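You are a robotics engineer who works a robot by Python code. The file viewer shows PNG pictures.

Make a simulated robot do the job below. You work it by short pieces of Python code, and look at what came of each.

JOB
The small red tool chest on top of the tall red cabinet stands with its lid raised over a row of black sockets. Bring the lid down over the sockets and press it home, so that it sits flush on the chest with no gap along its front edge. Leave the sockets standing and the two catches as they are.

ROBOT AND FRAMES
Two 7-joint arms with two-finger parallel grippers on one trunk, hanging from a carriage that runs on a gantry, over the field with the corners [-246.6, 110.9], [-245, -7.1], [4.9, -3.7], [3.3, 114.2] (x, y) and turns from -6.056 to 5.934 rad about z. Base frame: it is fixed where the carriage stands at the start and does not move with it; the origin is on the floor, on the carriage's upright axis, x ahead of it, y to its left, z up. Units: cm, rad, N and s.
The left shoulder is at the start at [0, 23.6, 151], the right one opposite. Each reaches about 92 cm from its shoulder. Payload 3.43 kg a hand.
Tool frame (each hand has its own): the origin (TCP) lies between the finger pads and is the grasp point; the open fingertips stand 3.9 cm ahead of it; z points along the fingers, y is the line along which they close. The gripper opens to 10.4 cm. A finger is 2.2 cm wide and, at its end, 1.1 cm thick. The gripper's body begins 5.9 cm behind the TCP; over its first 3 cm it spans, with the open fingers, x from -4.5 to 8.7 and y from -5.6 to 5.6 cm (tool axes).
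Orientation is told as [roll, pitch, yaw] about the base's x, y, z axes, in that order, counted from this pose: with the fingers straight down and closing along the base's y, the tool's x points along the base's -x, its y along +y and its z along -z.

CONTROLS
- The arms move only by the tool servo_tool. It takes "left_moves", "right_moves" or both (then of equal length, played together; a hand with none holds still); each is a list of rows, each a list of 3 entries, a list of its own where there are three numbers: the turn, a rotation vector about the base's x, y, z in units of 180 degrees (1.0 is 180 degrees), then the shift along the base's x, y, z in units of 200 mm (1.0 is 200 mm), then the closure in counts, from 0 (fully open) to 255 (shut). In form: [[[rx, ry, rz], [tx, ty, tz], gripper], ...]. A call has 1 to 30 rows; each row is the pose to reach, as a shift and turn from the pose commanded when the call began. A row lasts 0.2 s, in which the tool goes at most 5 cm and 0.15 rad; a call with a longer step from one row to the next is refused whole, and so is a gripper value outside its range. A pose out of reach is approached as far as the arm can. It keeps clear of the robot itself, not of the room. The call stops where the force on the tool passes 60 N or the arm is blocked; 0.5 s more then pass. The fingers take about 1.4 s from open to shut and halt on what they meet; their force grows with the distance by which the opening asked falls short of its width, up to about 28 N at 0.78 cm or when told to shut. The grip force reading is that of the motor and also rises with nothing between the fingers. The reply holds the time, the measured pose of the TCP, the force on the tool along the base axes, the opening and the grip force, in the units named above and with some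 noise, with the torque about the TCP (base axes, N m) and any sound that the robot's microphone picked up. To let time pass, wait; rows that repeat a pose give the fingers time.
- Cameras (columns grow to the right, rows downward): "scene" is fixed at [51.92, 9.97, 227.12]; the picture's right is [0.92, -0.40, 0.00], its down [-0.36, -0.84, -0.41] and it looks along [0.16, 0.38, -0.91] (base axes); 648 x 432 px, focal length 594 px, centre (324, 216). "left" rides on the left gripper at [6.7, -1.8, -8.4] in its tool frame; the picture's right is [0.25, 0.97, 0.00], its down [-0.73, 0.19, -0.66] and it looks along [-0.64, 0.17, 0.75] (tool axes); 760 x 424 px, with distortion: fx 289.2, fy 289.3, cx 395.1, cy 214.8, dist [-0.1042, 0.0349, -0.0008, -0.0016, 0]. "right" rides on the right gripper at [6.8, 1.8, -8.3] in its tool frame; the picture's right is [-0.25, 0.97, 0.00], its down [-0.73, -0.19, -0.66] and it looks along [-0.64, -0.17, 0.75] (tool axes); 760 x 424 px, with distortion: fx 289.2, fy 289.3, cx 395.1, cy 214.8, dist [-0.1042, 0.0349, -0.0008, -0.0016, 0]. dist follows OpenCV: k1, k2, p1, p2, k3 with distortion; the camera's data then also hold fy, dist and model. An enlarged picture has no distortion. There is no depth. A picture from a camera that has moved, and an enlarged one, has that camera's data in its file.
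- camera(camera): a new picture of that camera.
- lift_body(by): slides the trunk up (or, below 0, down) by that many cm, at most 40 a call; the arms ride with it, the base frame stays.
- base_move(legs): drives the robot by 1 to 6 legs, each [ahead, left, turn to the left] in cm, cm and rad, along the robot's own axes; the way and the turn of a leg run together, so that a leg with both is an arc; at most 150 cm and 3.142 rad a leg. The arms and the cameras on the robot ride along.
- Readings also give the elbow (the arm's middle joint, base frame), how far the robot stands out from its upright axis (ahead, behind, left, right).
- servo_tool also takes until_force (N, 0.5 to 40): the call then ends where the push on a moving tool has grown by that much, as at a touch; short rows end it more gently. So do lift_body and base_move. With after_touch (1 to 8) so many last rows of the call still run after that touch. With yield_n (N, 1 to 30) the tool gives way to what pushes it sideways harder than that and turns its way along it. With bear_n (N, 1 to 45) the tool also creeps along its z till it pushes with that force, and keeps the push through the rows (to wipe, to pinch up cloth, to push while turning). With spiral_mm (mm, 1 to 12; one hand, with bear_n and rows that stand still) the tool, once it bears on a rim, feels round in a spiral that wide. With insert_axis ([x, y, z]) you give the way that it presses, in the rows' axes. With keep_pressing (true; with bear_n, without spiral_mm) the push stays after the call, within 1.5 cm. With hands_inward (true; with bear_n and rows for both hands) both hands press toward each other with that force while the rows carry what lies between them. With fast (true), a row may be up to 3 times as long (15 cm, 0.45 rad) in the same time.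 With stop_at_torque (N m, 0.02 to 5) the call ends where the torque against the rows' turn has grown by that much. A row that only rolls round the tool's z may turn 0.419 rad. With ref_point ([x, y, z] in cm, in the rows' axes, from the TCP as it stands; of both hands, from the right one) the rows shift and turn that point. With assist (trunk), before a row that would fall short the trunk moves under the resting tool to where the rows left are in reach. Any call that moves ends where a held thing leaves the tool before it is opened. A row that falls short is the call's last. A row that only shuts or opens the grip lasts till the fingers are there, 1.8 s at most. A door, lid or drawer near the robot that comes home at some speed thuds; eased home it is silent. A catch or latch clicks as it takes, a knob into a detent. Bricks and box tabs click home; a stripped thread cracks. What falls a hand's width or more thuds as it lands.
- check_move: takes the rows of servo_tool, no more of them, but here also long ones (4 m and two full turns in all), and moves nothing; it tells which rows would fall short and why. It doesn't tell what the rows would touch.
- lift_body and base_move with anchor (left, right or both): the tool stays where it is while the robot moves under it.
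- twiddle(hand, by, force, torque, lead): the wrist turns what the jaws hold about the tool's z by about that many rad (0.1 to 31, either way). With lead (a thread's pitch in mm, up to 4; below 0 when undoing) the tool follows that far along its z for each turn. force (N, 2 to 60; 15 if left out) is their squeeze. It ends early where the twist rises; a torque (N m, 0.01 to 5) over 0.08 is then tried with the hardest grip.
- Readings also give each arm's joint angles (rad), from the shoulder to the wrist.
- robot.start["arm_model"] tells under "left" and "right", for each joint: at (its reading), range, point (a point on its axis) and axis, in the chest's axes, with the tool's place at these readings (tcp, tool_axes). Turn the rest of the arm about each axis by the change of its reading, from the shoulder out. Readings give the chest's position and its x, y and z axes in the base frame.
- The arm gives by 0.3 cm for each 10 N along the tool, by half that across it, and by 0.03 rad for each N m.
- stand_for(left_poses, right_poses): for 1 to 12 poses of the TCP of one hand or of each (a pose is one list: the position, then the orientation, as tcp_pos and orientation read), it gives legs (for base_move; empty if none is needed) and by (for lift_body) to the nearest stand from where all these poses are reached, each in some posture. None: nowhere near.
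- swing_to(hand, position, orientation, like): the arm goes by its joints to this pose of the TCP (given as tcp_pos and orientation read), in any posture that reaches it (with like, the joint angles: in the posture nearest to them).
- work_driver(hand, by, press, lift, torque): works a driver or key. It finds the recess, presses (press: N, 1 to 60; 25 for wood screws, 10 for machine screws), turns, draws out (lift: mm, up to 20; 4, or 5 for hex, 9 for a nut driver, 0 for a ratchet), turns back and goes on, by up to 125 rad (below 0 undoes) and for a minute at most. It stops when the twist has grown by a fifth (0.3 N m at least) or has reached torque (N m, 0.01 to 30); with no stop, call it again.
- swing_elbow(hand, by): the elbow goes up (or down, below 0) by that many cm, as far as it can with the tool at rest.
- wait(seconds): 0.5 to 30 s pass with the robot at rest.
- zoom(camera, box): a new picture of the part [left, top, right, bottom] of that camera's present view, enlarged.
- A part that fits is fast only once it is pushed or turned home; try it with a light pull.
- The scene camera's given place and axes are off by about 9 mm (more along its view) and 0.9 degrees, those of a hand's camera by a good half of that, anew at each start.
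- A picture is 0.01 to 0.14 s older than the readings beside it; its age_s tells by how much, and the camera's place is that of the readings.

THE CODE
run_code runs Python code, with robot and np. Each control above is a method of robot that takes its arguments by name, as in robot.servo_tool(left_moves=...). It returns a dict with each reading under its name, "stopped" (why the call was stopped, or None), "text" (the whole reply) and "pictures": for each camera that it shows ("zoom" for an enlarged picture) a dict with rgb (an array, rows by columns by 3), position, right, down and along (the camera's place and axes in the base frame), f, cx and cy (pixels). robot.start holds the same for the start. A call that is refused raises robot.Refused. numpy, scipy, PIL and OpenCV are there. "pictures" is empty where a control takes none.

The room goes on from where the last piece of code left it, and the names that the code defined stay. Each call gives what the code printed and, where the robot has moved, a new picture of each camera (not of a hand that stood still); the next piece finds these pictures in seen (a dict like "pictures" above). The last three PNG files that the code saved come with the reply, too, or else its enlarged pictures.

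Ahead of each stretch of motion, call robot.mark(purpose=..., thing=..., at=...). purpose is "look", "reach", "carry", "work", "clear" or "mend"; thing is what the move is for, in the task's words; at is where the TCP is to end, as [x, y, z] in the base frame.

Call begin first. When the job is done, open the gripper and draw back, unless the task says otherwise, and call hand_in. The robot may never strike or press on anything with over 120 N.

Request:
begin()

```text
The code runs in /workdir/runs/start0.
t: 0.0
left_tcp_pos: [31.04, 44.1, 100.02]
left_orientation: [-0.001, 0.001, -0.001]
left_wrist_force: [0.4, -0.6, 0.4]
left_torque: [-0.02, 0.02, 0.01]
left_width: 10.38
left_grip_force: 0.0
left_joint angles: [0.585, -0.443, 0.606, 1.518, 2.44, 2.072, 1.855]
left_elbow: [-0.67, 23.0, 120.99]
right_tcp_pos: [47.43, 4.11, 100.02]
right_orientation: [-0.001, 0.003, 0.0]
right_wrist_force: [-0.1, 0.2, -0.5]
right_torque: [0.0, 0.02, 0.01]
right_width: 10.4
right_grip_force: 0.0
right_joint angles: [-0.529, 0.559, -0.243, 1.312, 2.484, 1.995, 3.011]
right_elbow: [14.85, -14.87, 123.23]
trunk travel left (down, up): [-52.3, 11.7]
robot x, y, heading: [0.16, -0.11, 0.0]
stands out: [52.5, 14.5, 50.7, 33.3]
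chest position: [-0.02, -0.02, 151.02]
chest axes: [[1.0, 0.0, 0.0], [0.0, 1.0, 0.0], [0.0, 0.0, 1.0]]
at 0 s; pictures: scene, right, left
```

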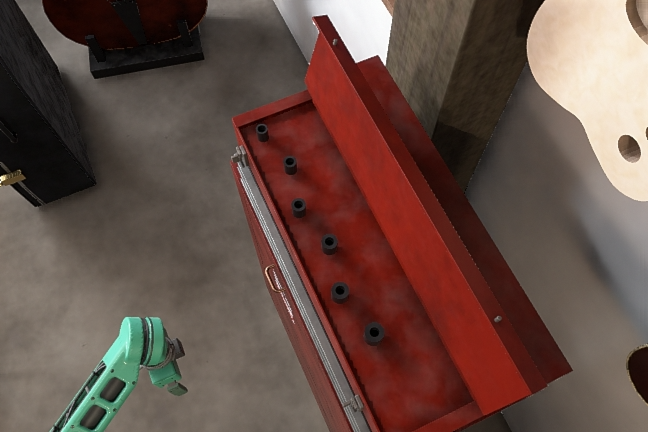

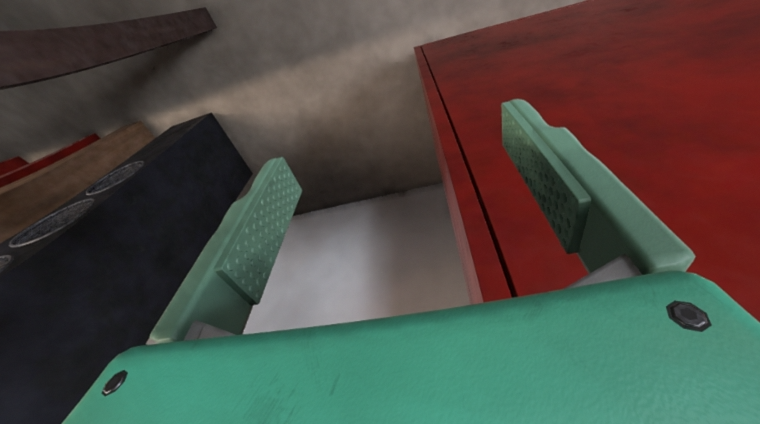

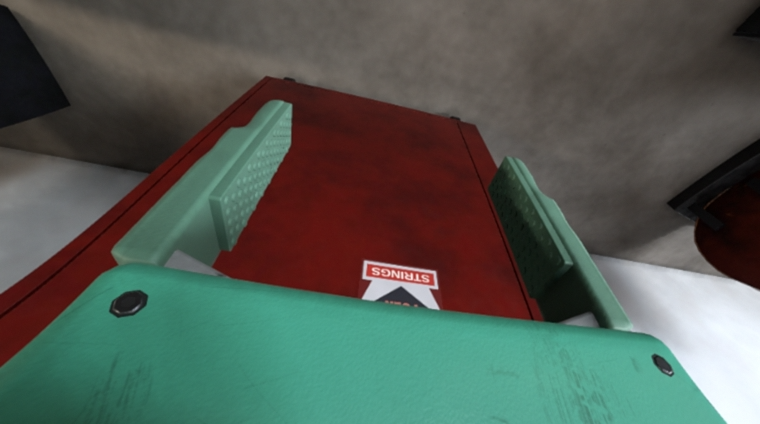

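```python
from PIL import Image
print(robot.start.keys())
for k,v in robot.start['pictures'].items():
    print(k,{a:b for a,b in v.items() if a!='rgb'})
print(robot.start['arm_model'])
z1=robot.zoom(camera='scene',box=[200,0,416,180])
z2=robot.zoom(camera='scene',box=[330,260,588,432])
z3=robot.zoom(camera='scene',box=[180,0,648,432])
for z in (z1,z2,z3):
    print(z['text']); print({a:(b if a!='rgb' else b.shape) for a,b in z['pictures']['zoom'].items()})
```

```text
dict_keys(['stopped', 'text', 't', 'left_tcp_pos', 'left_orientation', 'left_wrist_force', 'left_torque', 'left_width', 'left_grip_force', 'left_joint angles', 'left_elbow', 'right_tcp_pos', 'right_orientation', 'right_wrist_force', 'right_torque', 'right_width', 'right_grip_force', 'right_joint angles', 'right_elbow', 'trunk travel left (down, up)', 'robot x, y, heading', 'stands out', 'chest position', 'chest axes', 'pictures', 'arm_model'])
scene {'position': array([ 51.92,   9.97, 227.12]), 'right': array([ 0.918 , -0.3967,  0.    ]), 'down': array([-0.3609, -0.8353, -0.4148]), 'along': array([ 0.1645,  0.3808, -0.9099]), 'f': 593.5, 'cx': 324.0, 'cy': 216.0, 'age_s': 0.116}
right {'position': array([ 40.53,   5.97, 108.31]), 'right': array([ 2.518e-01,  9.678e-01, -6.000e-04]), 'down': array([ 0.7302, -0.1896,  0.6564]), 'along': array([ 0.6351, -0.1658, -0.7544]), 'f': 289.2, 'cx': 395.1, 'cy': 214.8, 'fy': 289.3, 'dist': array([-0.1042,  0.0349, -0.0008, -0.0016,  0.    ]), 'model': 'radial', 'age_s': 0.109}
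left {'position': array([ 24.27,  42.4 , 108.39]), 'right': array([-2.532e-01,  9.674e-01,  1.000e-04]), 'down': array([0.7295, 0.1909, 0.6568]), 'along': array([ 0.6354,  0.1664, -0.754 ]), 'f': 289.2, 'cx': 395.1, 'cy': 214.8, 'fy': 289.3, 'dist': array([-0.1042,  0.0349, -0.0008, -0.0016,  0.    ]), 'model': 'radial', 'age_s': 0.106}
{'left': {'at': [0.58486, -0.44384, 0.60545, 1.51931, 2.44067, 2.07171, 1.85581], 'range': [[-1.8675, 1.8675], [-1.15192, 2.16421], [-0.45379, 1.65806], [0.03491, 2.56563], [-2.86234, 2.86234], [-2.86234, 2.86234], [-3.00197, 3.00197]], 'point': [[0.0, 23.59, 10.28], [0.0, 23.59, 0.0], [-5.79, 19.76, -14.6], [-0.53, 23.24, -29.96], [9.8, 30.08, -32.36], [31.02, 44.13, -29.55], [31.02, 44.13, -36.55]], 'axis': [[0.0, 0.0, 1.0], [0.5521, -0.8338, 0.0], [0.5521, -0.8338, 0.0], [0.5521, -0.8338, 0.0], [-0.8288, -0.5487, -0.1099], [-0.831, 0.2434, 0.5002], [0.0, 0.0, 1.0]], 'slides': [False, False, False, False, False, False, False], 'tcp': [31.02, 44.13, -51.0], 'tool_axes': [[-1.0, 0.0, 0.0], [0.0, 1.0, 0.0], [0.0, 0.0, -1.0]]}, 'right': {'at': [-0.52918, 0.55798, -0.24225, 1.31301, 2.48291, 1.99509, 3.00999], 'range': [[-1.8675, 1.8675], [-1.15192, 2.16421], [-0.45379, 1.65806], [0.03491, 2.56563], [-2.86234, 2.86234], [-2.86234, 2.86234], [-3.00197, 3.00197]], 'point': [[0.0, -23.59, 10.28], [0.0, -23.59, 0.0], [7.39, -19.27, -13.72], [14.8, -14.93, -27.92], [25.38, -8.75, -30.97], [47.45, 4.15, -29.49], [47.44, 4.15, -36.49]], 'axis': [[0.0, 0.0, -1.0], [0.5048, -0.8632, 0.0], [0.5048, -0.8632, 0.0], [0.5048, -0.8632, 0.0], [0.8618, 0.5039, 0.0578], [0.1118, 0.8587, -0.5002], [-0.0009, 0.0001, -1.0]], 'slides': [False, False, False, False, False, False, False], 'tcp': [47.43, 4.16, -50.94], 'tool_axes': [[-1.0, -0.0016, 0.0009], [-0.0016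, 1.0, 0.0001], [-0.0009, 0.0001, -1.0]]}}
2.40 times; it has an f, cx and cy of its own
{'position': array([ 51.92,   9.97, 227.12]), 'right': array([ 0.918 , -0.3967,  0.    ]), 'down': array([-0.3609, -0.8353, -0.4148]), 'along': array([ 0.1645,  0.3808, -0.9099]), 'f': 1424.3, 'cx': 362.4, 'cy': 518.4, 'age_s': 0.116, 'rgb': (432, 648, 3)}
2.51 times; it has an f, cx and cy of its own
{'position': array([ 51.92,   9.97, 227.12]), 'right': array([ 0.918 , -0.3967,  0.    ]), 'down': array([-0.3609, -0.8353, -0.4148]), 'along': array([ 0.1645,  0.3808, -0.9099]), 'f': 1490.5, 'cx': -15.1, 'cy': -110.5, 'age_s': 0.116, 'rgb': (432, 648, 3)}
1.00 times; it has an f, cx and cy of its own
{'position': array([ 51.92,   9.97, 227.12]), 'right': array([ 0.918 , -0.3967,  0.    ]), 'down': array([-0.3609, -0.8353, -0.4148]), 'along': array([ 0.1645,  0.3808, -0.9099]), 'f': 593.5, 'cx': 324.0, 'cy': 216.0, 'age_s': 0.116, 'rgb': (432, 648, 3)}
at 0 s; pictures: 002_zoom.png, 003_zoom.png, 004_zoom.png
```

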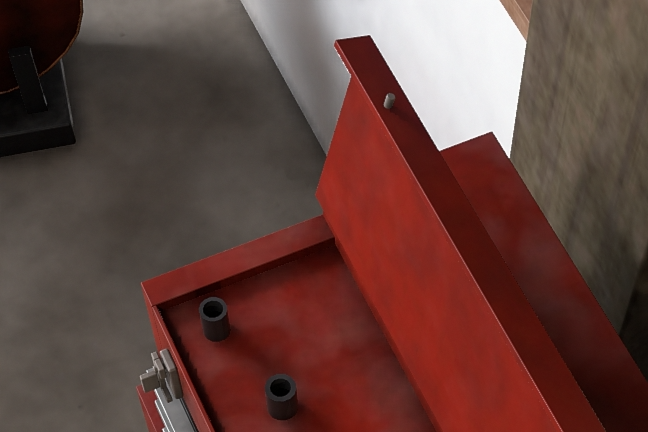

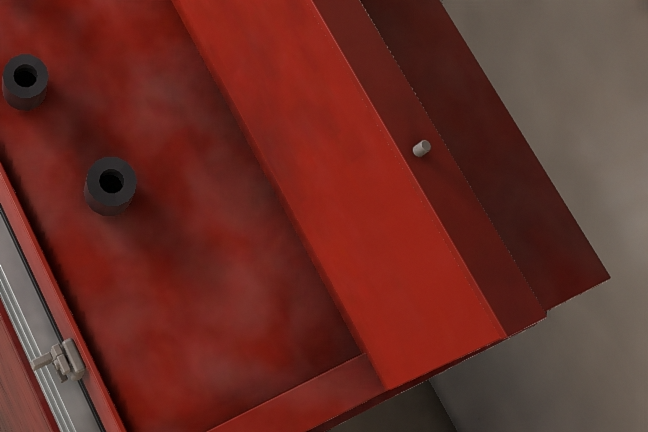

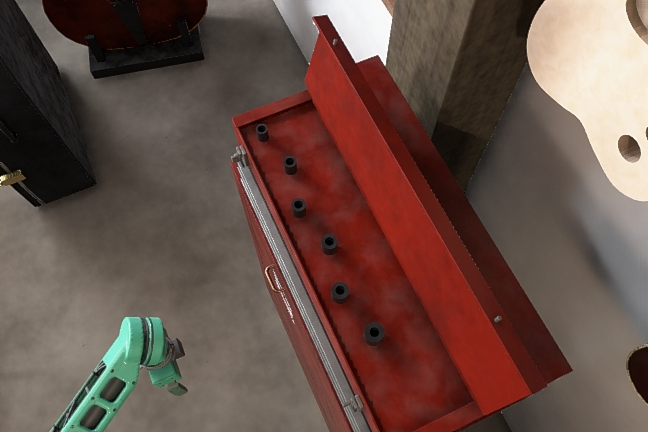

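```python
import cv2
P=robot.start['pictures']
def ray(p,u,v):
    if 'dist' in p and p.get('dist') is not None:
        K=np.array([[p['f'],0,p['cx']],[0,p['fy'],p['cy']],[0,0,1]])
        x,y=cv2.undistortPointsIter(np.array([[[u,v]]],float),K,np.array(p['dist']),None,None,(cv2.TERM_CRITERIA_COUNT|cv2.TERM_CRITERIA_EPS,100,1e-9))[0,0]
    else:
        x=(u-p['cx'])/p['f'];y=(v-p['cy'])/p['f']
    d=np.array(p['along'])+x*np.array(p['right'])+y*np.array(p['down'])
    return np.array(p['position'],float),d/np.linalg.norm(d)
def hit(p,u,v,ax,val):
    o,d=ray(p,u,v);return o+d*(val-o[ax])/d[ax]
def proj(p,X):
    d=np.array(X,float)-p['position'];x=d@p['right']/(d@p['along']);y=d@p['down']/(d@p['along'])
    if p.get('dist') is not None:
        k1,k2,p1,p2,k3=p['dist'];r=x*x+y*y;s=1+k1*r+k2*r*r
        x,y=x*s+2*p1*x*y+p2*(r+2*x*x),y*s+p1*(r+2*y*y)+2*p2*x*y
    return np.array([p['cx']+p['f']*x,p['cy']+p['f']*y])
np.set_printoptions(precision=2,suppress=True)
for z in (0,4,8):
    print(z,hit(P['left'],267,76,2,z),hit(P['left'],476,124,2,z),hit(P['right'],415,47,2,z))
for z in (130,140,150,160):
    print(z,[hit(P['scene'],u,v,2,z) for u,v in [(233,118),(378,56),(572,371),(309,91),(484,415)]])
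a=robot.zoom(camera='left',box=[220,40,520,200])
b=robot.zoom(camera='right',box=[340,0,640,170])
c=robot.zoom(camera='scene',box=[210,100,330,190])
```

```text
0 [63.18  4.96  0.  ] [61.38 85.28  0.  ] [60.87  7.6   0.  ]
4 [61.74  6.34  4.  ] [60.01 83.7   4.  ] [60.12  7.54  4.  ]
8 [60.3   7.72  8.  ] [58.64 82.12  8.  ] [59.37  7.48  8.  ]
130 [array([ 61.54,  76.87, 130.  ]), array([ 93.94,  79.32, 130.  ]), array([ 95.21,   9.67, 130.  ]), array([ 77.58,  76.89, 130.  ]), array([ 78.86,   9.39, 130.  ])]
140 [array([ 60.55,  69.98, 140.  ]), array([ 89.62,  72.18, 140.  ]), array([ 90.75,   9.7 , 140.  ]), array([ 74.94,  70.  , 140.  ]), array([ 76.09,   9.45, 140.  ])]
150 [array([ 59.56,  63.09, 150.  ]), array([ 85.29,  65.04, 150.  ]), array([ 86.29,   9.73, 150.  ]), array([ 72.29,  63.11, 150.  ]), array([ 73.31,   9.51, 150.  ])]
160 [array([ 58.57,  56.2 , 160.  ]), array([ 80.96,  57.9 , 160.  ]), array([ 81.84,   9.76, 160.  ]), array([ 69.65,  56.22, 160.  ]), array([ 70.54,   9.57, 160.  ])]
at 0 s; pictures: 005_zoom.png, 006_zoom.png, 007_zoom.png
```

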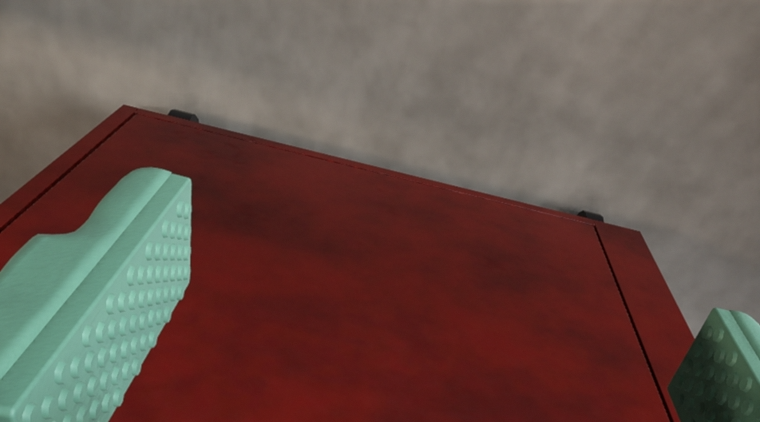

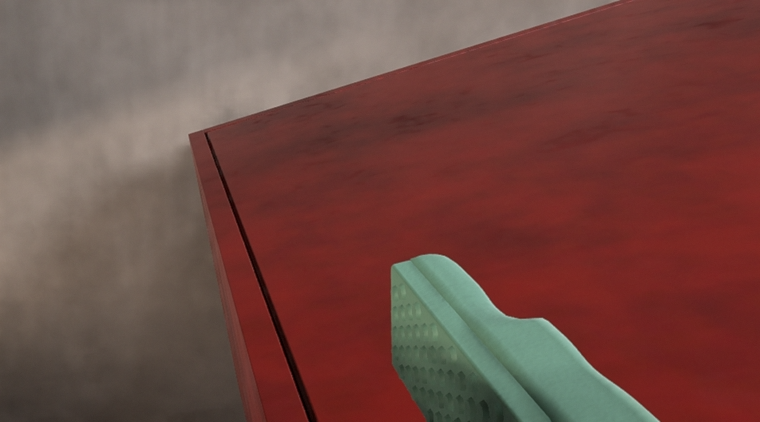

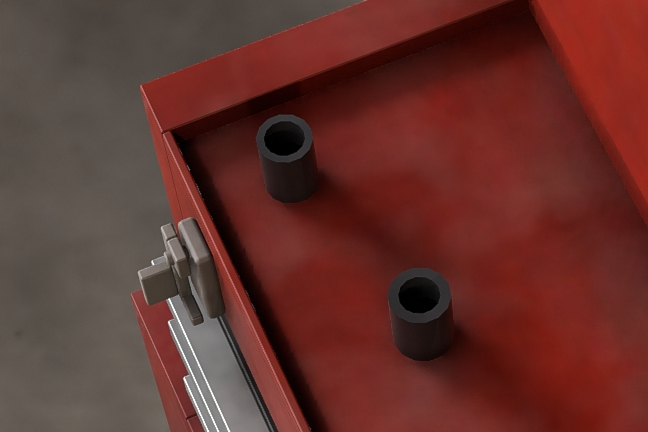

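```python
C=c['pictures']['zoom']
for y in (78,80,82,84): print(hit(C,131,293,1,y))
Z1=z1['pictures']['zoom'];Z2=z2['pictures']['zoom']
for z in (130,140,150,160):
    print(z,'FL',hit(C,141,86,2,z),'hingeL',hit(Z1,322,214,2,z),'hingeR',hit(Z2,386,392,2,z),'BL',hit(Z1,492,132,2,z),'BR',hit(Z2,610,278,2,z))
for z in (145,150,155,160,165,170,175,180):
    print(z,'L',hit(Z1,335,41,2,z),hit(Z1,369,36,2,z),'R',hit(Z2,507,337,2,z),hit(Z2,547,316,2,z))
d=robot.zoom(camera='scene',box=[280,0,400,110])
e=robot.zoom(camera='scene',box=[460,350,580,432])
f=robot.zoom(camera='scene',box=[240,250,420,432])
```

```text
[ 58.73  78.   113.35]
[ 58.93  80.   110.01]
[ 59.13  82.   106.66]
[ 59.33  84.   103.32]
130 FL [ 61.34  76.97 130.  ] hingeL [ 77.42  77.45 130.  ] hingeR [ 78.74   9.27 130.  ] BL [ 94.06  79.56 130.  ] BR [ 95.37   9.66 130.  ]
140 FL [ 60.37  70.07 140.  ] hingeL [ 74.79  70.5  140.  ] hingeR [ 75.98   9.34 140.  ] BL [ 89.72  72.39 140.  ] BR [ 90.89   9.69 140.  ]
150 FL [ 59.4   63.17 150.  ] hingeL [ 72.17  63.55 150.  ] hingeR [ 73.22   9.41 150.  ] BL [ 85.38  65.23 150.  ] BR [ 86.42   9.72 150.  ]
160 FL [ 58.43  56.28 160.  ] hingeL [ 69.54  56.6  160.  ] hingeR [ 70.45   9.49 160.  ] BL [ 81.04  58.06 160.  ] BR [ 81.95   9.75 160.  ]
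145 L [ 80.45  81.18 145.  ] [ 82.98  80.61 145.  ] R [ 81.9    9.26 145.  ] [ 84.45   9.35 145.  ]
150 L [ 78.71  76.84 150.  ] [ 81.09  76.31 150.  ] R [ 80.08   9.3  150.  ] [ 82.47   9.38 150.  ]
155 L [ 76.98  72.5  155.  ] [ 79.2   72.01 155.  ] R [ 78.25   9.35 155.  ] [ 80.49   9.42 155.  ]
160 L [ 75.24  68.17 160.  ] [ 77.3   67.71 160.  ] R [ 76.43   9.39 160.  ] [ 78.51   9.46 160.  ]
165 L [ 73.5   63.83 165.  ] [ 75.41  63.41 165.  ] R [ 74.6    9.43 165.  ] [ 76.53   9.5  165.  ]
170 L [ 71.76  59.5  170.  ] [ 73.52  59.11 170.  ] R [ 72.78   9.48 170.  ] [ 74.55   9.54 170.  ]
175 L [ 70.03  55.16 175.  ] [ 71.63  54.81 175.  ] R [ 70.95   9.52 175.  ] [ 72.56   9.57 175.  ]
180 L [ 68.29  50.83 180.  ] [ 69.74  50.5  180.  ] R [ 69.13   9.56 180.  ] [ 70.58   9.61 180.  ]
at 0 s; pictures: 008_zoom.png, 009_zoom.png, 010_zoom.png
```

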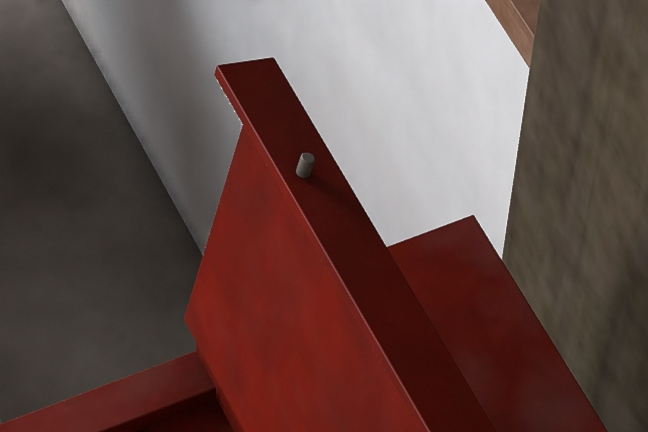

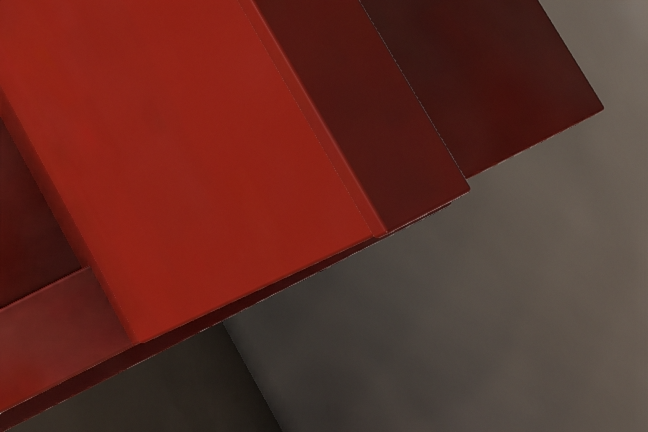

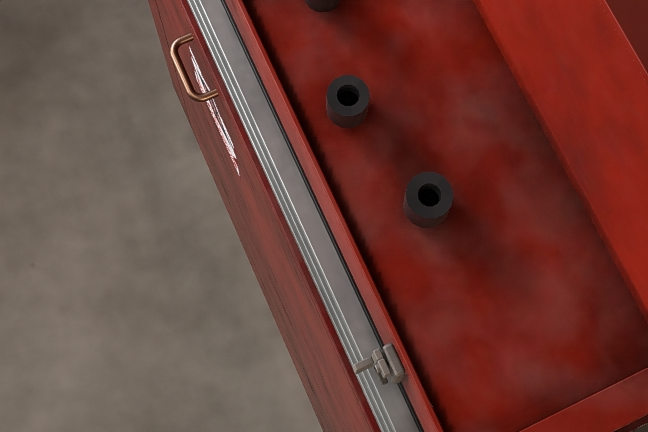

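```python
from scipy.spatial.transform import Rotation as Ro
from scipy.optimize import least_squares
R0=np.diag([-1.,1,-1])
M=robot.start['arm_model']['left']
def fk(q,full=False):
    R=np.eye(3);t=np.zeros(3);pts=[]
    for i in range(7):
        p=np.array(M['point'][i]);ax=np.array(M['axis'][i]);ax/=np.linalg.norm(ax)
        pts.append(R@p+t)
        Ri=Ro.from_rotvec(ax*(q[i]-M['at'][i])).as_matrix()
        t=R@(p-Ri@p)+t;R=R@Ri
    out=(R@np.array(M['tcp'])+t,R@np.array(M['tool_axes']).T)
    return out+(pts,) if full else out
lo,hi=np.array(M['range']).T
def ik(p,R,q0,chest=np.array([0,0,151.]),head=0):
    Rh=Ro.from_euler('z',head).as_matrix()
    p=Rh.T@(np.array(p)-chest);R=Rh.T@R
    def r(q):
        a,b=fk(q);return np.r_[a-p,30*Ro.from_matrix(b@R.T).as_rotvec(),0.05*(q-q0)]
    s=least_squares(r,np.clip(q0,lo+1e-3,hi-1e-3),bounds=(lo,hi))
    return s.x,np.linalg.norm(s.fun[:6])
def ori(phi,s): return [-s*np.radians(90-phi),0,s*np.pi/2]
def Rof(o): return Ro.from_euler('xyz',o).as_matrix()@R0
for s in (1,-1):
  for phi in (45,60,75,90):
    a_=np.array([np.cos(np.radians(phi)),0,-np.sin(np.radians(phi))])
    p=np.array([80,43,147])-3.9*a_
    r=robot.stand_for(left_poses=[list(p)+ori(phi,s),[59,43,134]+ori(5,s)])
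    print(s,phi,r['text'])
for s in (1,-1):
    q=np.array(M['at']);p0=np.array([31,44.1,100]);p1=np.array([62,43,152]);R1=Rof(ori(45,s))
    rv=Ro.from_matrix(R1@R0.T).as_rotvec()
    for u in np.linspace(0,1,11):
        q,e=ik(p0+u*(p1-p0),Ro.from_rotvec(u*rv).as_matrix()@R0,q);print(s,round(u,1),q,round(e,2))
    for p,phi in [([77,43,150],45),([70,43,149],40),([63,43,144],25),([59,43,134],5)]:
        q,e=ik(p,Rof(ori(phi,s)),q);print(p,q,round(e,2),fk(q,1)[2][3]+[0,0,151])
```

```text
1 45 legs: [[4.9, -0.44, 0.0], [0.0, 0.0, -0.262]]
by: 0.0
1 60 legs: [[4.91, -1.46, 0.0], [0.0, 0.0, -0.524]]
by: 10.0
1 75 legs: [[4.91, -1.46, 0.0], [0.0, 0.0, -0.524]]
by: 10.0
1 90 legs: None
by: None
-1 45 legs: [[4.9, -0.44, 0.0], [0.0, 0.0, -0.262]]
by: 0.0
-1 60 legs: [[4.91, -1.46, 0.0], [0.0, 0.0, -0.524]]
by: 10.0
-1 75 legs: [[4.91, -1.46, 0.0], [0.0, 0.0, -0.524]]
by: 10.0
-1 90 legs: None
by: None
1 0.0 [ 0.58 -0.44  0.61  1.52  2.44  2.07  1.86] 0.0
1 0.1 [ 0.58 -0.4   0.67  1.53  2.43  2.23  1.93] 0.0
1 0.2 [ 0.58 -0.34  0.73  1.53  2.43  2.36  2.03] 0.0
1 0.3 [ 0.57 -0.26  0.77  1.52  2.44  2.46  2.16] 0.0
1 0.4 [ 0.56 -0.16  0.79  1.5   2.46  2.52  2.32] 0.0
1 0.5 [ 0.55 -0.05  0.79  1.49  2.49  2.55  2.51] 0.0
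1 0.6 [0.53 0.08 0.77 1.47 2.53 2.53 2.73] 0.0
1 0.7 [0.5  0.22 0.75 1.43 2.57 2.49 2.97] 0.0
1 0.8 [ 0.47  0.86 -0.23  1.94  2.38  2.72  3.  ] 1.12
1 0.9 [ 0.44  1.02 -0.23  1.86  2.18  2.86  3.  ] 3.91
1 1.0 [ 0.4   1.17 -0.23  1.74  2.08  2.86  3.  ] 8.21
[77, 43, 150] [ 0.32  1.34 -0.23  1.41  2.02  2.86  3.  ] 17.58 [ 30.25  33.78 143.58]
[70, 43, 149] [ 0.37  1.22 -0.23  1.62  2.07  2.86  3.  ] 14.48 [ 28.7   34.58 139.63]
[63, 43, 144] [ 0.44  0.97 -0.23  1.99  2.17  2.86  3.  ] 17.45 [ 24.43  35.08 132.43]
[59, 43, 134] [ 0.54  0.73 -0.23  2.25  2.33  2.86  3.  ] 27.26 [ 18.82  34.78 126.62]
-1 0.0 [ 0.58 -0.44  0.61  1.52  2.44  2.07  1.86] 0.0
-1 0.1 [ 0.53 -0.45  0.68  1.57  2.39  2.13  1.73] 0.0
-1 0.2 [ 0.49 -0.43  0.76  1.59  2.35  2.18  1.59] 0.0
-1 0.3 [ 0.45 -0.39  0.83  1.59  2.33  2.21  1.45] 0.0
-1 0.4 [ 0.42 -0.33  0.9   1.56  2.32  2.24  1.31] 0.0
-1 0.5 [ 0.4  -0.24  0.96  1.51  2.32  2.26  1.17] 0.0
-1 0.6 [ 0.39 -0.13  1.    1.43  2.35  2.27  1.03] 0.0
-1 0.7 [0.39 0.   1.03 1.35 2.4  2.26 0.91] 0.0
-1 0.8 [0.39 0.16 1.03 1.24 2.47 2.24 0.79] 0.0
-1 0.9 [0.39 0.34 1.   1.13 2.56 2.21 0.69] 0.0
-1 1.0 [0.39 0.54 0.95 1.   2.67 2.15 0.58] 0.0
[77, 43, 150] [0.3  1.16 0.4  0.58 2.86 1.65 0.81] 0.0 [ 29.59  32.88 148.13]
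[70, 43, 149] [0.35 0.73 0.63 0.99 2.84 1.82 0.75] 0.0 [ 25.75  32.92 139.19]
[63, 43, 144] [ 0.37  0.73 -0.23  2.01  2.86  1.74  0.83] 2.87 [ 20.33  31.44 126.52]
[59, 43, 134] [ 0.24  0.24 -0.23  2.18  2.86  0.9   1.34] 9.29 [  7.52  25.47 119.16]
at 0 s; pictures: scene
```

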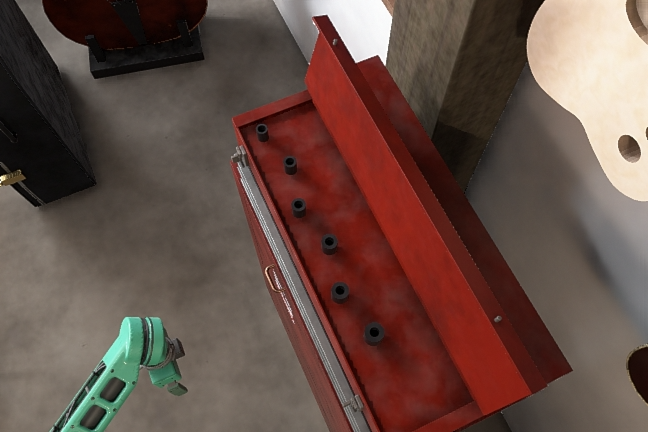

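```python
def trial(s,bx,by,hd,bz,ph0,ph1,y=43,verbose=False):
    ch=np.array([bx,by,bz]);Rh=Ro.from_euler('z',hd).as_matrix()
    q=np.array(M['at']);p0=Rh@np.array(M['tcp'])+ch;Rs=Rh@R0
    p1=np.array([62,y,153]);R1=Rof(ori(ph0,s));rv=Ro.from_matrix(R1@Rs.T).as_rotvec()
    poses=[(p0+u*(p1-p0),Ro.from_rotvec(u*rv).as_matrix()@Rs) for u in (.25,.5,.75,1)]
    for u in np.linspace(0,1,6):
        th=np.radians(97*(1-u));ph=ph0+(ph1-ph0)*u
        e=np.array([78.5-17*np.cos(th),y,132+17*np.sin(th)])
        a_=np.array([np.cos(np.radians(ph)),0,-np.sin(np.radians(ph))])
        poses.append((e-2*a_-1.4*np.array([np.sin(th),0,np.cos(th)]),Rof(ori(ph,s))))
    m=9;E=0
    for p,R in poses:
        q,e=ik(p,R,q,ch,hd);E=max(E,e);m=min(m,np.min(np.minimum(q-lo,hi-q)[[0,1,3,4,5,6]]))
        if verbose: print(p,q,round(e,2))
        if E>0.5 and not verbose:break
    return E,m
import time,itertools
t0=time.time();res=[]
for bx,by,hd,bz,ph0,ph1 in itertools.product([0,4],[0,15],[0,-.3],[141,151,161],[45,60],[15,30]):
    E,m=trial(-1,bx,by,hd,bz,ph0,ph1)
    if E<0.1: res.append((round(m,2),bx,by,hd,bz,ph0,ph1))
print(time.time()-t0)
for r in sorted(res,reverse=True):print(r)
```

```text
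23.59013319015503
(np.float64(0.14), 4, 15, 0, 141, 45, 30)
(np.float64(0.13), 0, 15, 0, 141, 45, 30)
(np.float64(0.12), 4, 15, 0, 141, 60, 30)
(np.float64(0.11), 0, 15, -0.3, 141, 45, 30)
(np.float64(0.1), 4, 15, -0.3, 141, 45, 30)
(np.float64(0.03), 0, 15, 0, 151, 60, 30)
(np.float64(0.01), 4, 15, 0, 151, 60, 30)
(np.float64(0.01), 4, 15, 0, 151, 45, 30)
(np.float64(0.01), 0, 15, 0, 151, 45, 30)
(np.float64(0.0), 4, 15, -0.3, 151, 60, 30)
(np.float64(0.0), 4, 15, -0.3, 151, 45, 30)
(np.float64(0.0), 0, 15, -0.3, 151, 60, 30)
(np.float64(0.0), 0, 15, -0.3, 151, 45, 30)
(np.float64(0.0), 0, 15, -0.3, 141, 60, 30)
at 0 s; pictures: none, as the robot has not moved
```

```python
def Rhand(ph,psi):
    # fingers pitched ph below +x, closing in the x-z plane, swung psi toward +y about the closing axis
    return Rof(ori(ph,-1))@Ro.from_euler('y',np.radians(psi)).as_matrix()
def trial(bx,by,hd,bz,ph0,ph1,ps0,ps1,y=43,verbose=False):
    ch=np.array([bx,by,bz]);Rh=Ro.from_euler('z',hd).as_matrix()
    q=np.array(M['at']);p0=Rh@np.array(M['tcp'])+ch;Rs=Rh@R0
    p1=np.array([60,y,153]);R1=Rhand(ph0,ps0);rv=Ro.from_matrix(R1@Rs.T).as_rotvec()
    poses=[(p0+u*(p1-p0),Ro.from_rotvec(u*rv).as_matrix()@Rs) for u in (.5,1)]
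    for u in np.linspace(0,1,4):
        th=np.radians(97*(1-u));R=Rhand(ph0+(ph1-ph0)*u,ps0+(ps1-ps0)*u)
        e=np.array([78.5-17*np.cos(th),y,132+17*np.sin(th)])
        poses.append((e-2*R[:,2]-1.4*np.array([np.sin(th),0,np.cos(th)]),R))
    m=9;E=0
    for p,R in poses:
        q,e=ik(p,R,q,ch,hd);E=max(E,e);m=min(m,np.min(np.minimum(q-lo,hi-q)[[0,1,3,4,5,6]]))
        if verbose: print(p,q,round(e,2),fk(q,1)[2][5])
        if E>0.5 and not verbose:break
    return E,m
print(Rhand(0,30))
t0=time.time();res=[]
for (bx,by,hd),bz,ph0,ph1,(ps0,ps1),y in itertools.product([(0,0,0),(4,0,0),(4,20,0),(4,20,-.4),(4,35,-.5)],[151],[50,65],[5,20],[(0,0),(0,30),(15,30)],[30,42]):
    E,m=trial(bx,by,hd,bz,ph0,ph1,ps0,ps1,y)
    if E<0.1: res.append((float(round(m,2)),bx,by,hd,bz,ph0,ph1,ps0,ps1,y))
print(time.time()-t0)
for r in sorted(res,reverse=True):print(r)
```

```text
[[-0.5   0.    0.87]
 [ 0.87  0.    0.5 ]
 [ 0.    1.   -0.  ]]
20.172410011291504
(0.48, 4, 0, 0, 151, 50, 20, 15, 30, 30)
(0.48, 4, 0, 0, 151, 50, 5, 15, 30, 30)
(0.46, 0, 0, 0, 151, 50, 20, 15, 30, 30)
(0.46, 0, 0, 0, 151, 50, 5, 15, 30, 30)
(0.45, 4, 20, 0, 151, 50, 20, 15, 30, 42)
(0.45, 4, 20, 0, 151, 50, 5, 15, 30, 42)
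(0.43, 4, 20, 0, 151, 50, 20, 0, 30, 30)
(0.43, 4, 20, 0, 151, 50, 20, 0, 0, 30)
(0.43, 4, 20, 0, 151, 50, 5, 0, 30, 30)
(0.43, 4, 20, 0, 151, 50, 5, 0, 0, 30)
(0.41, 4, 0, 0, 151, 50, 20, 15, 30, 42)
(0.4, 4, 20, 0, 151, 50, 20, 15, 30, 30)
(0.4, 4, 20, 0, 151, 50, 5, 15, 30, 30)
(0.35, 4, 20, 0, 151, 50, 20, 0, 30, 42)
(0.35, 4, 20, 0, 151, 50, 5, 0, 30, 42)
(0.35, 4, 0, 0, 151, 50, 5, 15, 30, 42)
(0.35, 0, 0, 0, 151, 50, 20, 15, 30, 42)
(0.35, 0, 0, 0, 151, 50, 5, 15, 30, 42)
(0.3, 4, 35, -0.5, 151, 50, 20, 0, 30, 30)
(0.3, 4, 35, -0.5, 151, 50, 20, 0, 0, 30)
(0.3, 4, 35, -0.5, 151, 50, 5, 0, 30, 30)
(0.3, 4, 35, -0.5, 151, 50, 5, 0, 0, 30)
(0.28, 4, 0, 0, 151, 65, 20, 15, 30, 42)
(0.28, 4, 0, 0, 151, 65, 5, 15, 30, 42)
(0.26, 4, 20, -0.4, 151, 50, 20, 0, 30, 30)
(0.26, 4, 20, -0.4, 151, 50, 20, 0, 0, 30)
(0.26, 4, 20, -0.4, 151, 50, 5, 0, 30, 30)
(0.26, 4, 20, -0.4, 151, 50, 5, 0, 0, 30)
(0.26, 4, 0, 0, 151, 50, 20, 0, 30, 30)
(0.26, 4, 0, 0, 151, 50, 5, 0, 30, 30)
(0.25, 4, 20, -0.4, 151, 50, 20, 15, 30, 42)
(0.25, 4, 20, -0.4, 151, 50, 5, 15, 30, 42)
(0.23, 4, 35, -0.5, 151, 50, 20, 15, 30, 30)
(0.23, 4, 35, -0.5, 151, 50, 5, 15, 30, 30)
(0.23, 4, 20, -0.4, 151, 50, 20, 15, 30, 30)
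(0.23, 4, 20, -0.4, 151, 50, 5, 15, 30, 30)
(0.23, 4, 0, 0, 151, 65, 20, 15, 30, 30)
(0.23, 4, 0, 0, 151, 65, 5, 15, 30, 30)
(0.21, 4, 20, -0.4, 151, 50, 20, 0, 30, 42)
(0.21, 4, 20, -0.4, 151, 50, 5, 0, 30, 42)
(0.2, 4, 20, 0, 151, 65, 20, 15, 30, 42)
(0.2, 4, 20, 0, 151, 65, 5, 15, 30, 42)
(0.2, 0, 0, 0, 151, 50, 20, 0, 30, 30)
(0.2, 0, 0, 0, 151, 50, 5, 0, 30, 30)
(0.18, 4, 35, -0.5, 151, 50, 20, 0, 30, 42)
(0.18, 4, 35, -0.5, 151, 50, 20, 0, 0, 42)
(0.18, 4, 35, -0.5, 151, 50, 5, 0, 30, 42)
(0.18, 4, 35, -0.5, 151, 50, 5, 0, 0, 42)
(0.18, 4, 0, 0, 151, 65, 20, 0, 30, 42)
(0.18, 4, 0, 0, 151, 65, 5, 0, 30, 42)
(0.16, 4, 20, 0, 151, 65, 20, 0, 30, 30)
(0.16, 4, 20, 0, 151, 65, 20, 0, 0, 30)
(0.16, 4, 20, 0, 151, 65, 5, 0, 30, 30)
(0.16, 4, 20, 0, 151, 65, 5, 0, 0, 30)
(0.15, 4, 0, 0, 151, 65, 20, 0, 30, 30)
(0.15, 4, 0, 0, 151, 65, 5, 0, 30, 30)
(0.14, 4, 20, 0, 151, 65, 20, 0, 30, 42)
(0.14, 4, 20, 0, 151, 65, 5, 0, 30, 42)
(0.13, 4, 35, -0.5, 151, 50, 20, 15, 30, 42)
(0.13, 4, 35, -0.5, 151, 50, 5, 15, 30, 42)
(0.11, 4, 0, 0, 151, 50, 20, 0, 30, 42)
(0.11, 4, 0, 0, 151, 50, 5, 0, 30, 42)
(0.07, 4, 20, 0, 151, 65, 20, 0, 0, 42)
(0.07, 4, 20, 0, 151, 50, 20, 0, 0, 42)
(0.04, 0, 0, 0, 151, 50, 20, 0, 30, 42)
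(0.04, 0, 0, 0, 151, 50, 5, 0, 30, 42)
(0.0, 4, 20, -0.4, 151, 50, 20, 0, 0, 42)
at 0 s; pictures: none, as the robot has not moved
```

```python
cmd={'p':np.array(robot.start['left_tcp_pos'],float),'R':R0.copy(),'g':0}
def cnt(w): return int(round(np.clip(255*(1-w/10.4),0,255)))
def rows_of(poses):
    return [[list(Ro.from_matrix(R@cmd['R'].T).as_rotvec()/np.pi),list((np.array(p)-cmd['p'])/20),int(g)] for p,R,g in poses]
def line(p1,R1,g1,n,ease=True):
    rv=Ro.from_matrix(R1@cmd['R'].T).as_rotvec();out=[]
    for i in range(1,n+1):
        u=i/n
        if ease:u=0.5*u+0.5*(3*u*u-2*u**3)
        out.append((cmd['p']+u*(np.array(p1)-cmd['p']),Ro.from_rotvec(u*rv).as_matrix()@cmd['R'],round(cmd['g']+u*(g1-cmd['g']))))
    return out
def go(poses,**k):
    r=robot.servo_tool(left_moves=rows_of(poses),**k)
    if r['stopped'] or k:
        cmd.update(p=np.array(r['left_tcp_pos'],float),R=Rof(r['left_orientation']),g=poses[-1][2])
    else: cmd.update(p=np.array(poses[-1][0],float),R=poses[-1][1],g=poses[-1][2])
    print(r['text']);return r
ps=line([47,38,151],Rhand(50,15),cnt(8),16)
chk=robot.check_move(left_moves=rows_of(ps));print(chk['text'])
```

```text
every row is in reach
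at 0 s; pictures: scene
```

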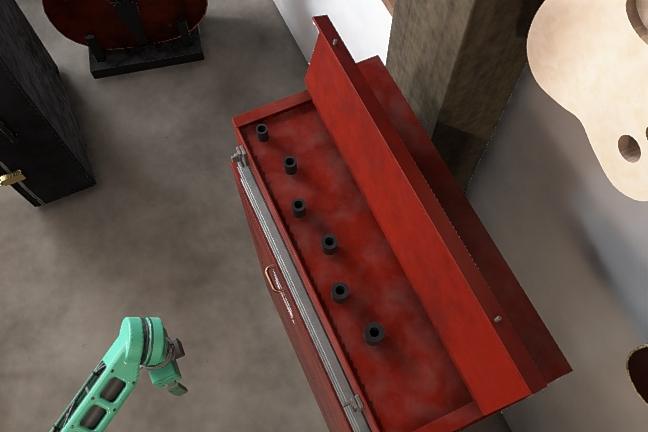

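```python
robot.mark(purpose='reach',thing='lid of the red tool chest',at=[47,38,151])
r=go(ps)
```

```text
t: 3.9
left_tcp_pos: [46.97, 38.01, 151.29]
left_orientation: [0.716, 0.2, -1.401]
left_wrist_force: [-0.4, -0.4, 0.5]
left_torque: [-0.01, -0.01, -0.01]
left_width: 7.99
left_grip_force: 0.0
left_joint angles: [0.258, -0.147, 1.506, 1.307, 2.058, 2.503, 0.351]
left_elbow: [13.59, 27.16, 135.27]
right_tcp_pos: [47.43, 4.11, 100.01]
right_orientation: [-0.001, 0.001, 0.0]
right_wrist_force: [-0.1, 0.4, 0.4]
right_torque: [0.0, 0.01, -0.02]
right_width: 10.4
right_grip_force: 0.0
right_joint angles: [-0.529, 0.557, -0.241, 1.312, 2.484, 1.995, 3.011]
right_elbow: [14.85, -14.87, 123.23]
left joints allow a turn about the tool's z of: [3.316, -2.967]
trunk travel left (down, up): [-52.3, 11.7]
robot x, y, heading: [0.16, -0.11, 0.0]
stands out: [53.2, 9.8, 44.7, 33.3]
chest position: [-0.02, -0.02, 151.02]
chest axes: [[1.0, 0.0, 0.0], [0.0, 1.0, 0.0], [0.0, 0.0, 1.0]]
at 4 s; pictures: scene, left
```

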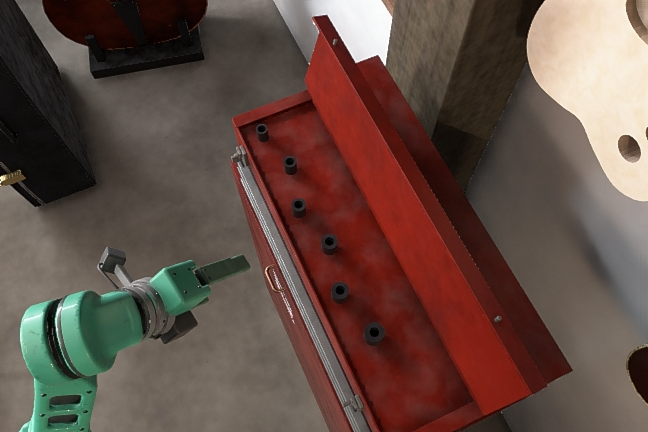

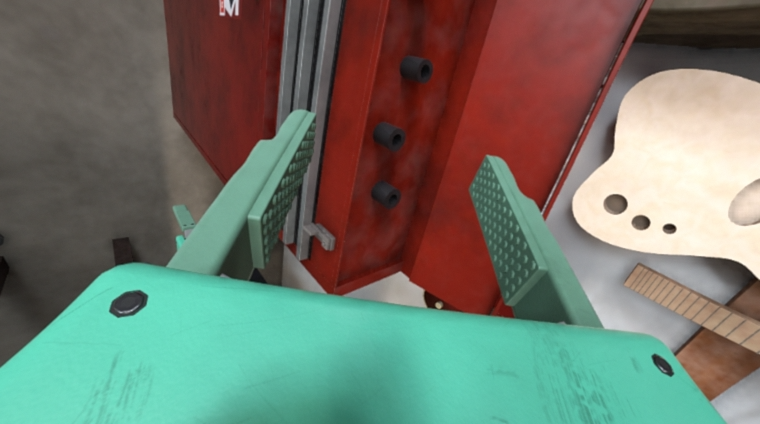

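```python
L1=seen['left'];S1=seen['scene']
za=robot.zoom(camera='left',box=[290,170,530,320])['pictures']['zoom']
zb=robot.zoom(camera='left',box=[440,0,700,220])['pictures']['zoom']
zc=robot.zoom(camera='left',box=[270,20,530,220])['pictures']['zoom']
def tri(*obs):
    A=np.zeros((3,3));b=np.zeros(3);rs=[ray(*o) for o in obs]
    for o,d in rs:
        Pm=np.eye(3)-np.outer(d,d);A+=Pm;b+=Pm@o
    X=np.linalg.solve(A,b)
    return X,[round(float(np.linalg.norm(np.cross(X-o,d))),2) for o,d in rs]
print(tri((L1,425,71),(S1,329,241)),tri((L1,396,140),(S1,340,290)),tri((L1,393,198),(S1,374.5,332)))
print(L1['position'])
```

```text
(array([ 67.78,  44.45, 132.8 ]), [0.33, 0.33]) (array([ 65.91,  35.79, 132.72]), [0.32, 0.32]) (array([ 68.19,  27.33, 132.64]), [0.2, 0.2])
[ 39.16  42.33 157.66]
at 4 s; pictures: 024_zoom.png, 025_zoom.png, 026_zoom.png
```

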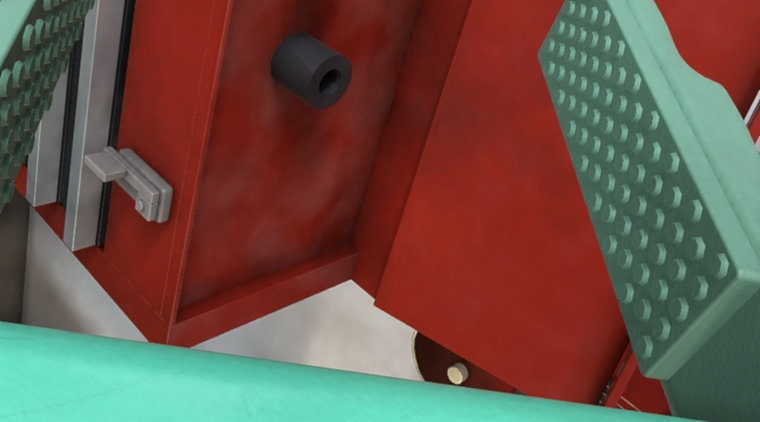

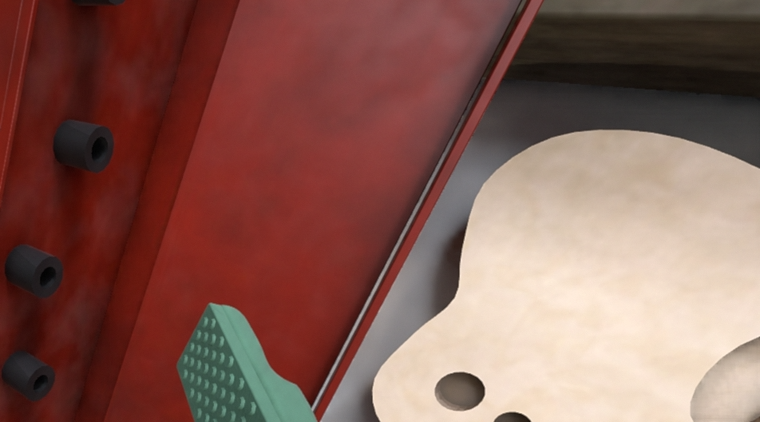

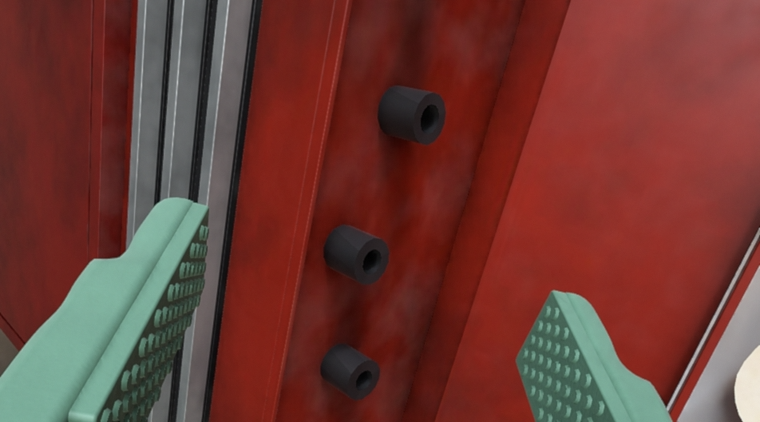

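```python
D=d['pictures']['zoom'];E_=e['pictures']['zoom'] if isinstance(e,dict) else robot.zoom(camera='scene',box=[460,350,580,432])['pictures']['zoom'];F=f['pictures']['zoom']
def plane(o1,o2):
    o,a=ray(*o1);_,b=ray(*o2);n=np.cross(a,b);n/=np.linalg.norm(n);return n,n@o
def ln(p1,p2,ys=(10,38,76)):
    return [np.linalg.solve(np.array([p1[0],p2[0],[0,1,0]]),[p1[1],p2[1],y]) for y in ys]
print('rim inner',ln(plane((C,171,132),(F,444,431)),plane((za,176,322),(zc,351,0))))
print('plate lower edge',ln(plane((D,185,318),(E_,138,345)),plane((za,374,304),(zc,571,0))))
print('plate corner',tri((E_,138,345),(za,374,304)))
print('wall inner rear corner',tri((E_,87,267),(za,358,251)))
print('lip free edge top',ln(plane((D,218,66),(E_,387,233)),plane((zb,543,0),(zb,320,420))))
print('lip free edge low',ln(plane((D,215,72),(E_,377,236)),plane((zb,531,0),(zb,315,413))))
zd=robot.zoom(camera='left',box=[580,0,680,90])['pictures']['zoom']
ze=robot.zoom(camera='scene',box=[180,230,288,302])['pictures']['zoom']
zf=robot.zoom(camera='left',box=[460,270,550,330])['pictures']['zoom']
Rm=Rof(r['left_orientation']);pm=np.array(r['left_tcp_pos'])
for t in ([0,4,3.9],[1.1,4,3.9],[-1.1,4,3.9],[1.1,5.1,3.9],[-1.1,5.1,3.9]): print(t,proj(ze,pm+Rm@t),proj(L1,pm+Rm@t))
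for t in ([1.1,-4,3.9],[-1.1,-4,3.9]): print(t,proj(L1,pm+Rm@t))
```

```text
rim inner [array([ 63.03,  10.  , 130.29]), array([ 62.45,  38.  , 130.26]), array([ 61.65,  76.  , 130.21])]
plate lower edge [array([ 78.  ,  10.  , 133.27]), array([ 77.51,  38.  , 133.3 ]), array([ 76.85,  76.  , 133.34])]
plate corner (array([ 77.81,   9.19, 133.51]), [0.18, 0.18])
wall inner rear corner (array([ 78.3 ,  11.65, 130.58]), [0.24, 0.24])
lip free edge top [array([ 80.17,  10.  , 149.72]), array([ 79.63,  38.  , 149.74]), array([ 78.9 ,  76.  , 149.76])]
lip free edge low [array([ 80.1 ,  10.  , 149.21]), array([ 79.56,  38.  , 149.23]), array([ 78.83,  76.  , 149.27])]
[0, 4, 3.9] [375.72 231.59] [473.78 174.28]
[1.1, 4, 3.9] [350.78 190.59] [483.04 155.87]
[-1.1, 4, 3.9] [400.77 272.76] [465.22 191.15]
[1.1, 5.1, 3.9] [381.92 165.81] [503.03 161.07]
[-1.1, 5.1, 3.9] [432.37 248.39] [483.85 195.35]
[1.1, -4, 3.9] [316.62 115.7 ]
[-1.1, -4, 3.9] [312.7 158. ]
at 4 s; pictures: 028_zoom.png, 029_zoom.png, 030_zoom.png
```

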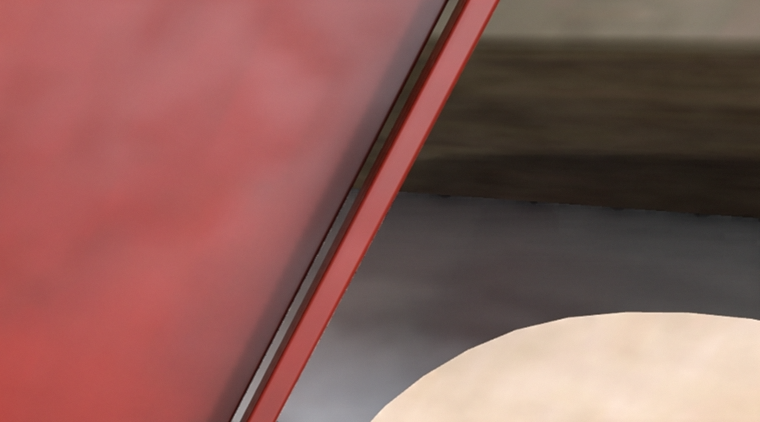

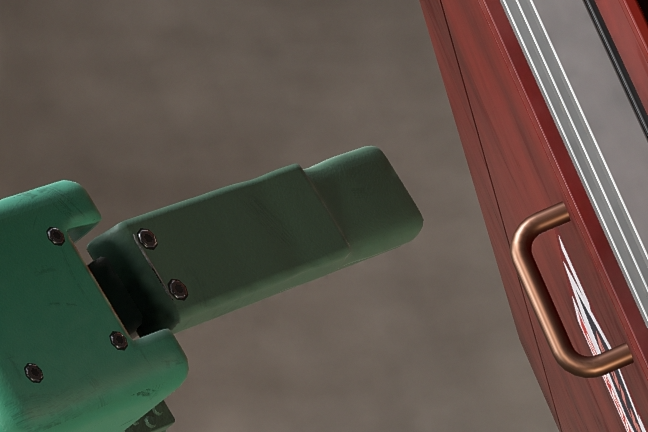

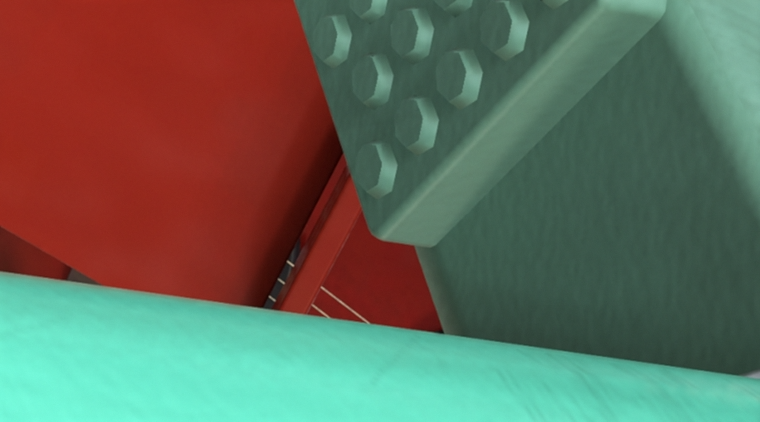

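```python
H=np.array([77.8,40,133.2]);LL=16.5;LIP=2.7;YAW=0.019
Rc=Ro.from_euler('z',YAW).as_matrix()
def lipmid(th):
    t=np.radians(th)
    return H+Rc@(LL*np.array([-np.cos(t),0,np.sin(t)])+LIP/2*np.array([-np.sin(t),0,-np.cos(t)]))
def cage(th,ph,psi,depth=None,b=0):
    R=Rc@Rhand(ph,psi)
    if depth is None: depth=2.6-LIP/2*abs(np.sin(np.radians(th-ph)))
    return lipmid(th)-R[:,2]*depth/np.cos(np.radians(psi))-b*R[:,1],R
qn=np.array(r['left_joint angles'])
for ph in (48,52,56):
  for psi in (15,22):
    q=qn.copy()
    p,R=cage(105,ph,psi)
    for u in (.3,.6,.8,1): q,er=ik(cmd['p']+u*(p-cmd['p']),R,q)
    print(ph,psi,p,q,round(er,2))
    print(robot.check_move(left_moves=rows_of(line(p,R,cnt(6),10)))['text'])
```

```text
48 15 [ 79.79  39.64 150.58] [0.15 1.34 0.31 0.4  2.51 1.54 1.07] 0.0
every row is in reach
48 22 [ 79.8   39.44 150.58] [0.11 1.34 0.3  0.39 2.36 1.53 1.15] 0.0
every row is in reach
52 15 [ 79.84  39.63 150.69] [0.15 1.53 0.12 0.34 2.5  1.55 1.06] 0.0
every row is in reach
52 22 [ 79.84  39.42 150.69] [0.11 1.53 0.11 0.34 2.35 1.55 1.14] 0.0
every row is in reach
56 15 [ 79.89  39.62 150.8 ] [ 0.15  1.81 -0.23  0.33  2.5   1.53  1.07] 0.51
left hand would fall short: row 10 (row 10: the arm is stretched; short by 0.7 cm and 0.0 rad; the last pose is in reach with the trunk moved by 5.0 cm; with assist the robot looks for a place from which the rows are in reach)
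56 22 [ 79.89  39.4  150.8 ] [ 0.11  1.8  -0.23  0.33  2.35  1.53  1.14] 0.51
left hand would fall short: row 10 (row 10: the arm is stretched; short by 0.7 cm and 0.0 rad; the last pose is in reach with the trunk moved by 5.0 cm; with assist the robot looks for a place from which the rows are in reach)
at 4 s; pictures: scene
```

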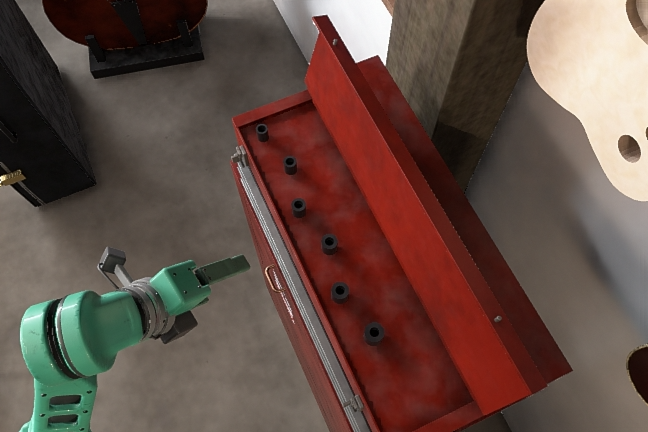

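```python
pg,Rg=cage(105,51,18)
pre=pg-4*Rg[:,2]
robot.mark(purpose='reach',thing='lid of the red tool chest',at=[float(v) for v in pre])
r=go(line(pre,Rg,cnt(6.5),10))
L2=robot.camera(camera='left')['pictures']['left']
def lidpts(th,y):
    t=np.radians(th);h=H+Rc@np.array([0,y-40,0]);O=h+Rc@(LL*np.array([-np.cos(t),0,np.sin(t)]))
    return h,O,O+Rc@(LIP*np.array([-np.sin(t),0,-np.cos(t)]))
def overlay(p,th,name,ys=np.linspace(12,46,30)):
    im=np.ascontiguousarray(p['rgb']).copy()
    for y in ys:
        for X,c_ in zip(lidpts(th,y),[(0,255,255),(255,255,0),(0,0,255)]):
            u=proj(p,X)
            if np.all(np.abs(u)<2000):cv2.circle(im,(int(round(u[0])),int(round(u[1]))),1,c_,-1)
    Image.fromarray(im).save(name)
overlay(L2,105,'o1.png')
zs=robot.zoom(camera='scene',box=[340,110,490,210])['pictures']['zoom'];overlay(zs,105,'o2.png')
```

```text
t: 6.3
left_tcp_pos: [77.49, 38.25, 153.69]
left_orientation: [0.699, 0.246, -1.354]
left_wrist_force: [-0.6, 0.8, 0.7]
left_torque: [-0.01, -0.01, 0.01]
left_width: 6.59
left_grip_force: 0.0
left_joint angles: [0.12, 1.328, 0.396, 0.391, 2.368, 1.709, 1.004]
left_elbow: [31.07, 27.36, 153.08]
right_tcp_pos: [47.41, 4.1, 100.0]
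right_orientation: [-0.001, 0.001, 0.0]
right_wrist_force: [0.2, -0.5, 0.1]
right_torque: [0.0, -0.02, 0.02]
right_width: 10.4
right_grip_force: 0.1
right_joint angles: [-0.529, 0.557, -0.241, 1.312, 2.484, 1.995, 3.011]
right_elbow: [14.85, -14.87, 123.23]
left joints allow a turn about the tool's z of: [4.014, -1.92]
trunk travel left (down, up): [-52.3, 11.7]
robot x, y, heading: [0.16, -0.11, 0.0]
stands out: [82.9, 9.8, 44.2, 33.3]
chest position: [-0.03, -0.02, 151.01]
chest axes: [[1.0, 0.0, -0.0001], [0.0, 1.0, -0.0001], [0.0001, 0.0001, 1.0]]
at 6 s; pictures: scene, left, o1.png, o2.png
```

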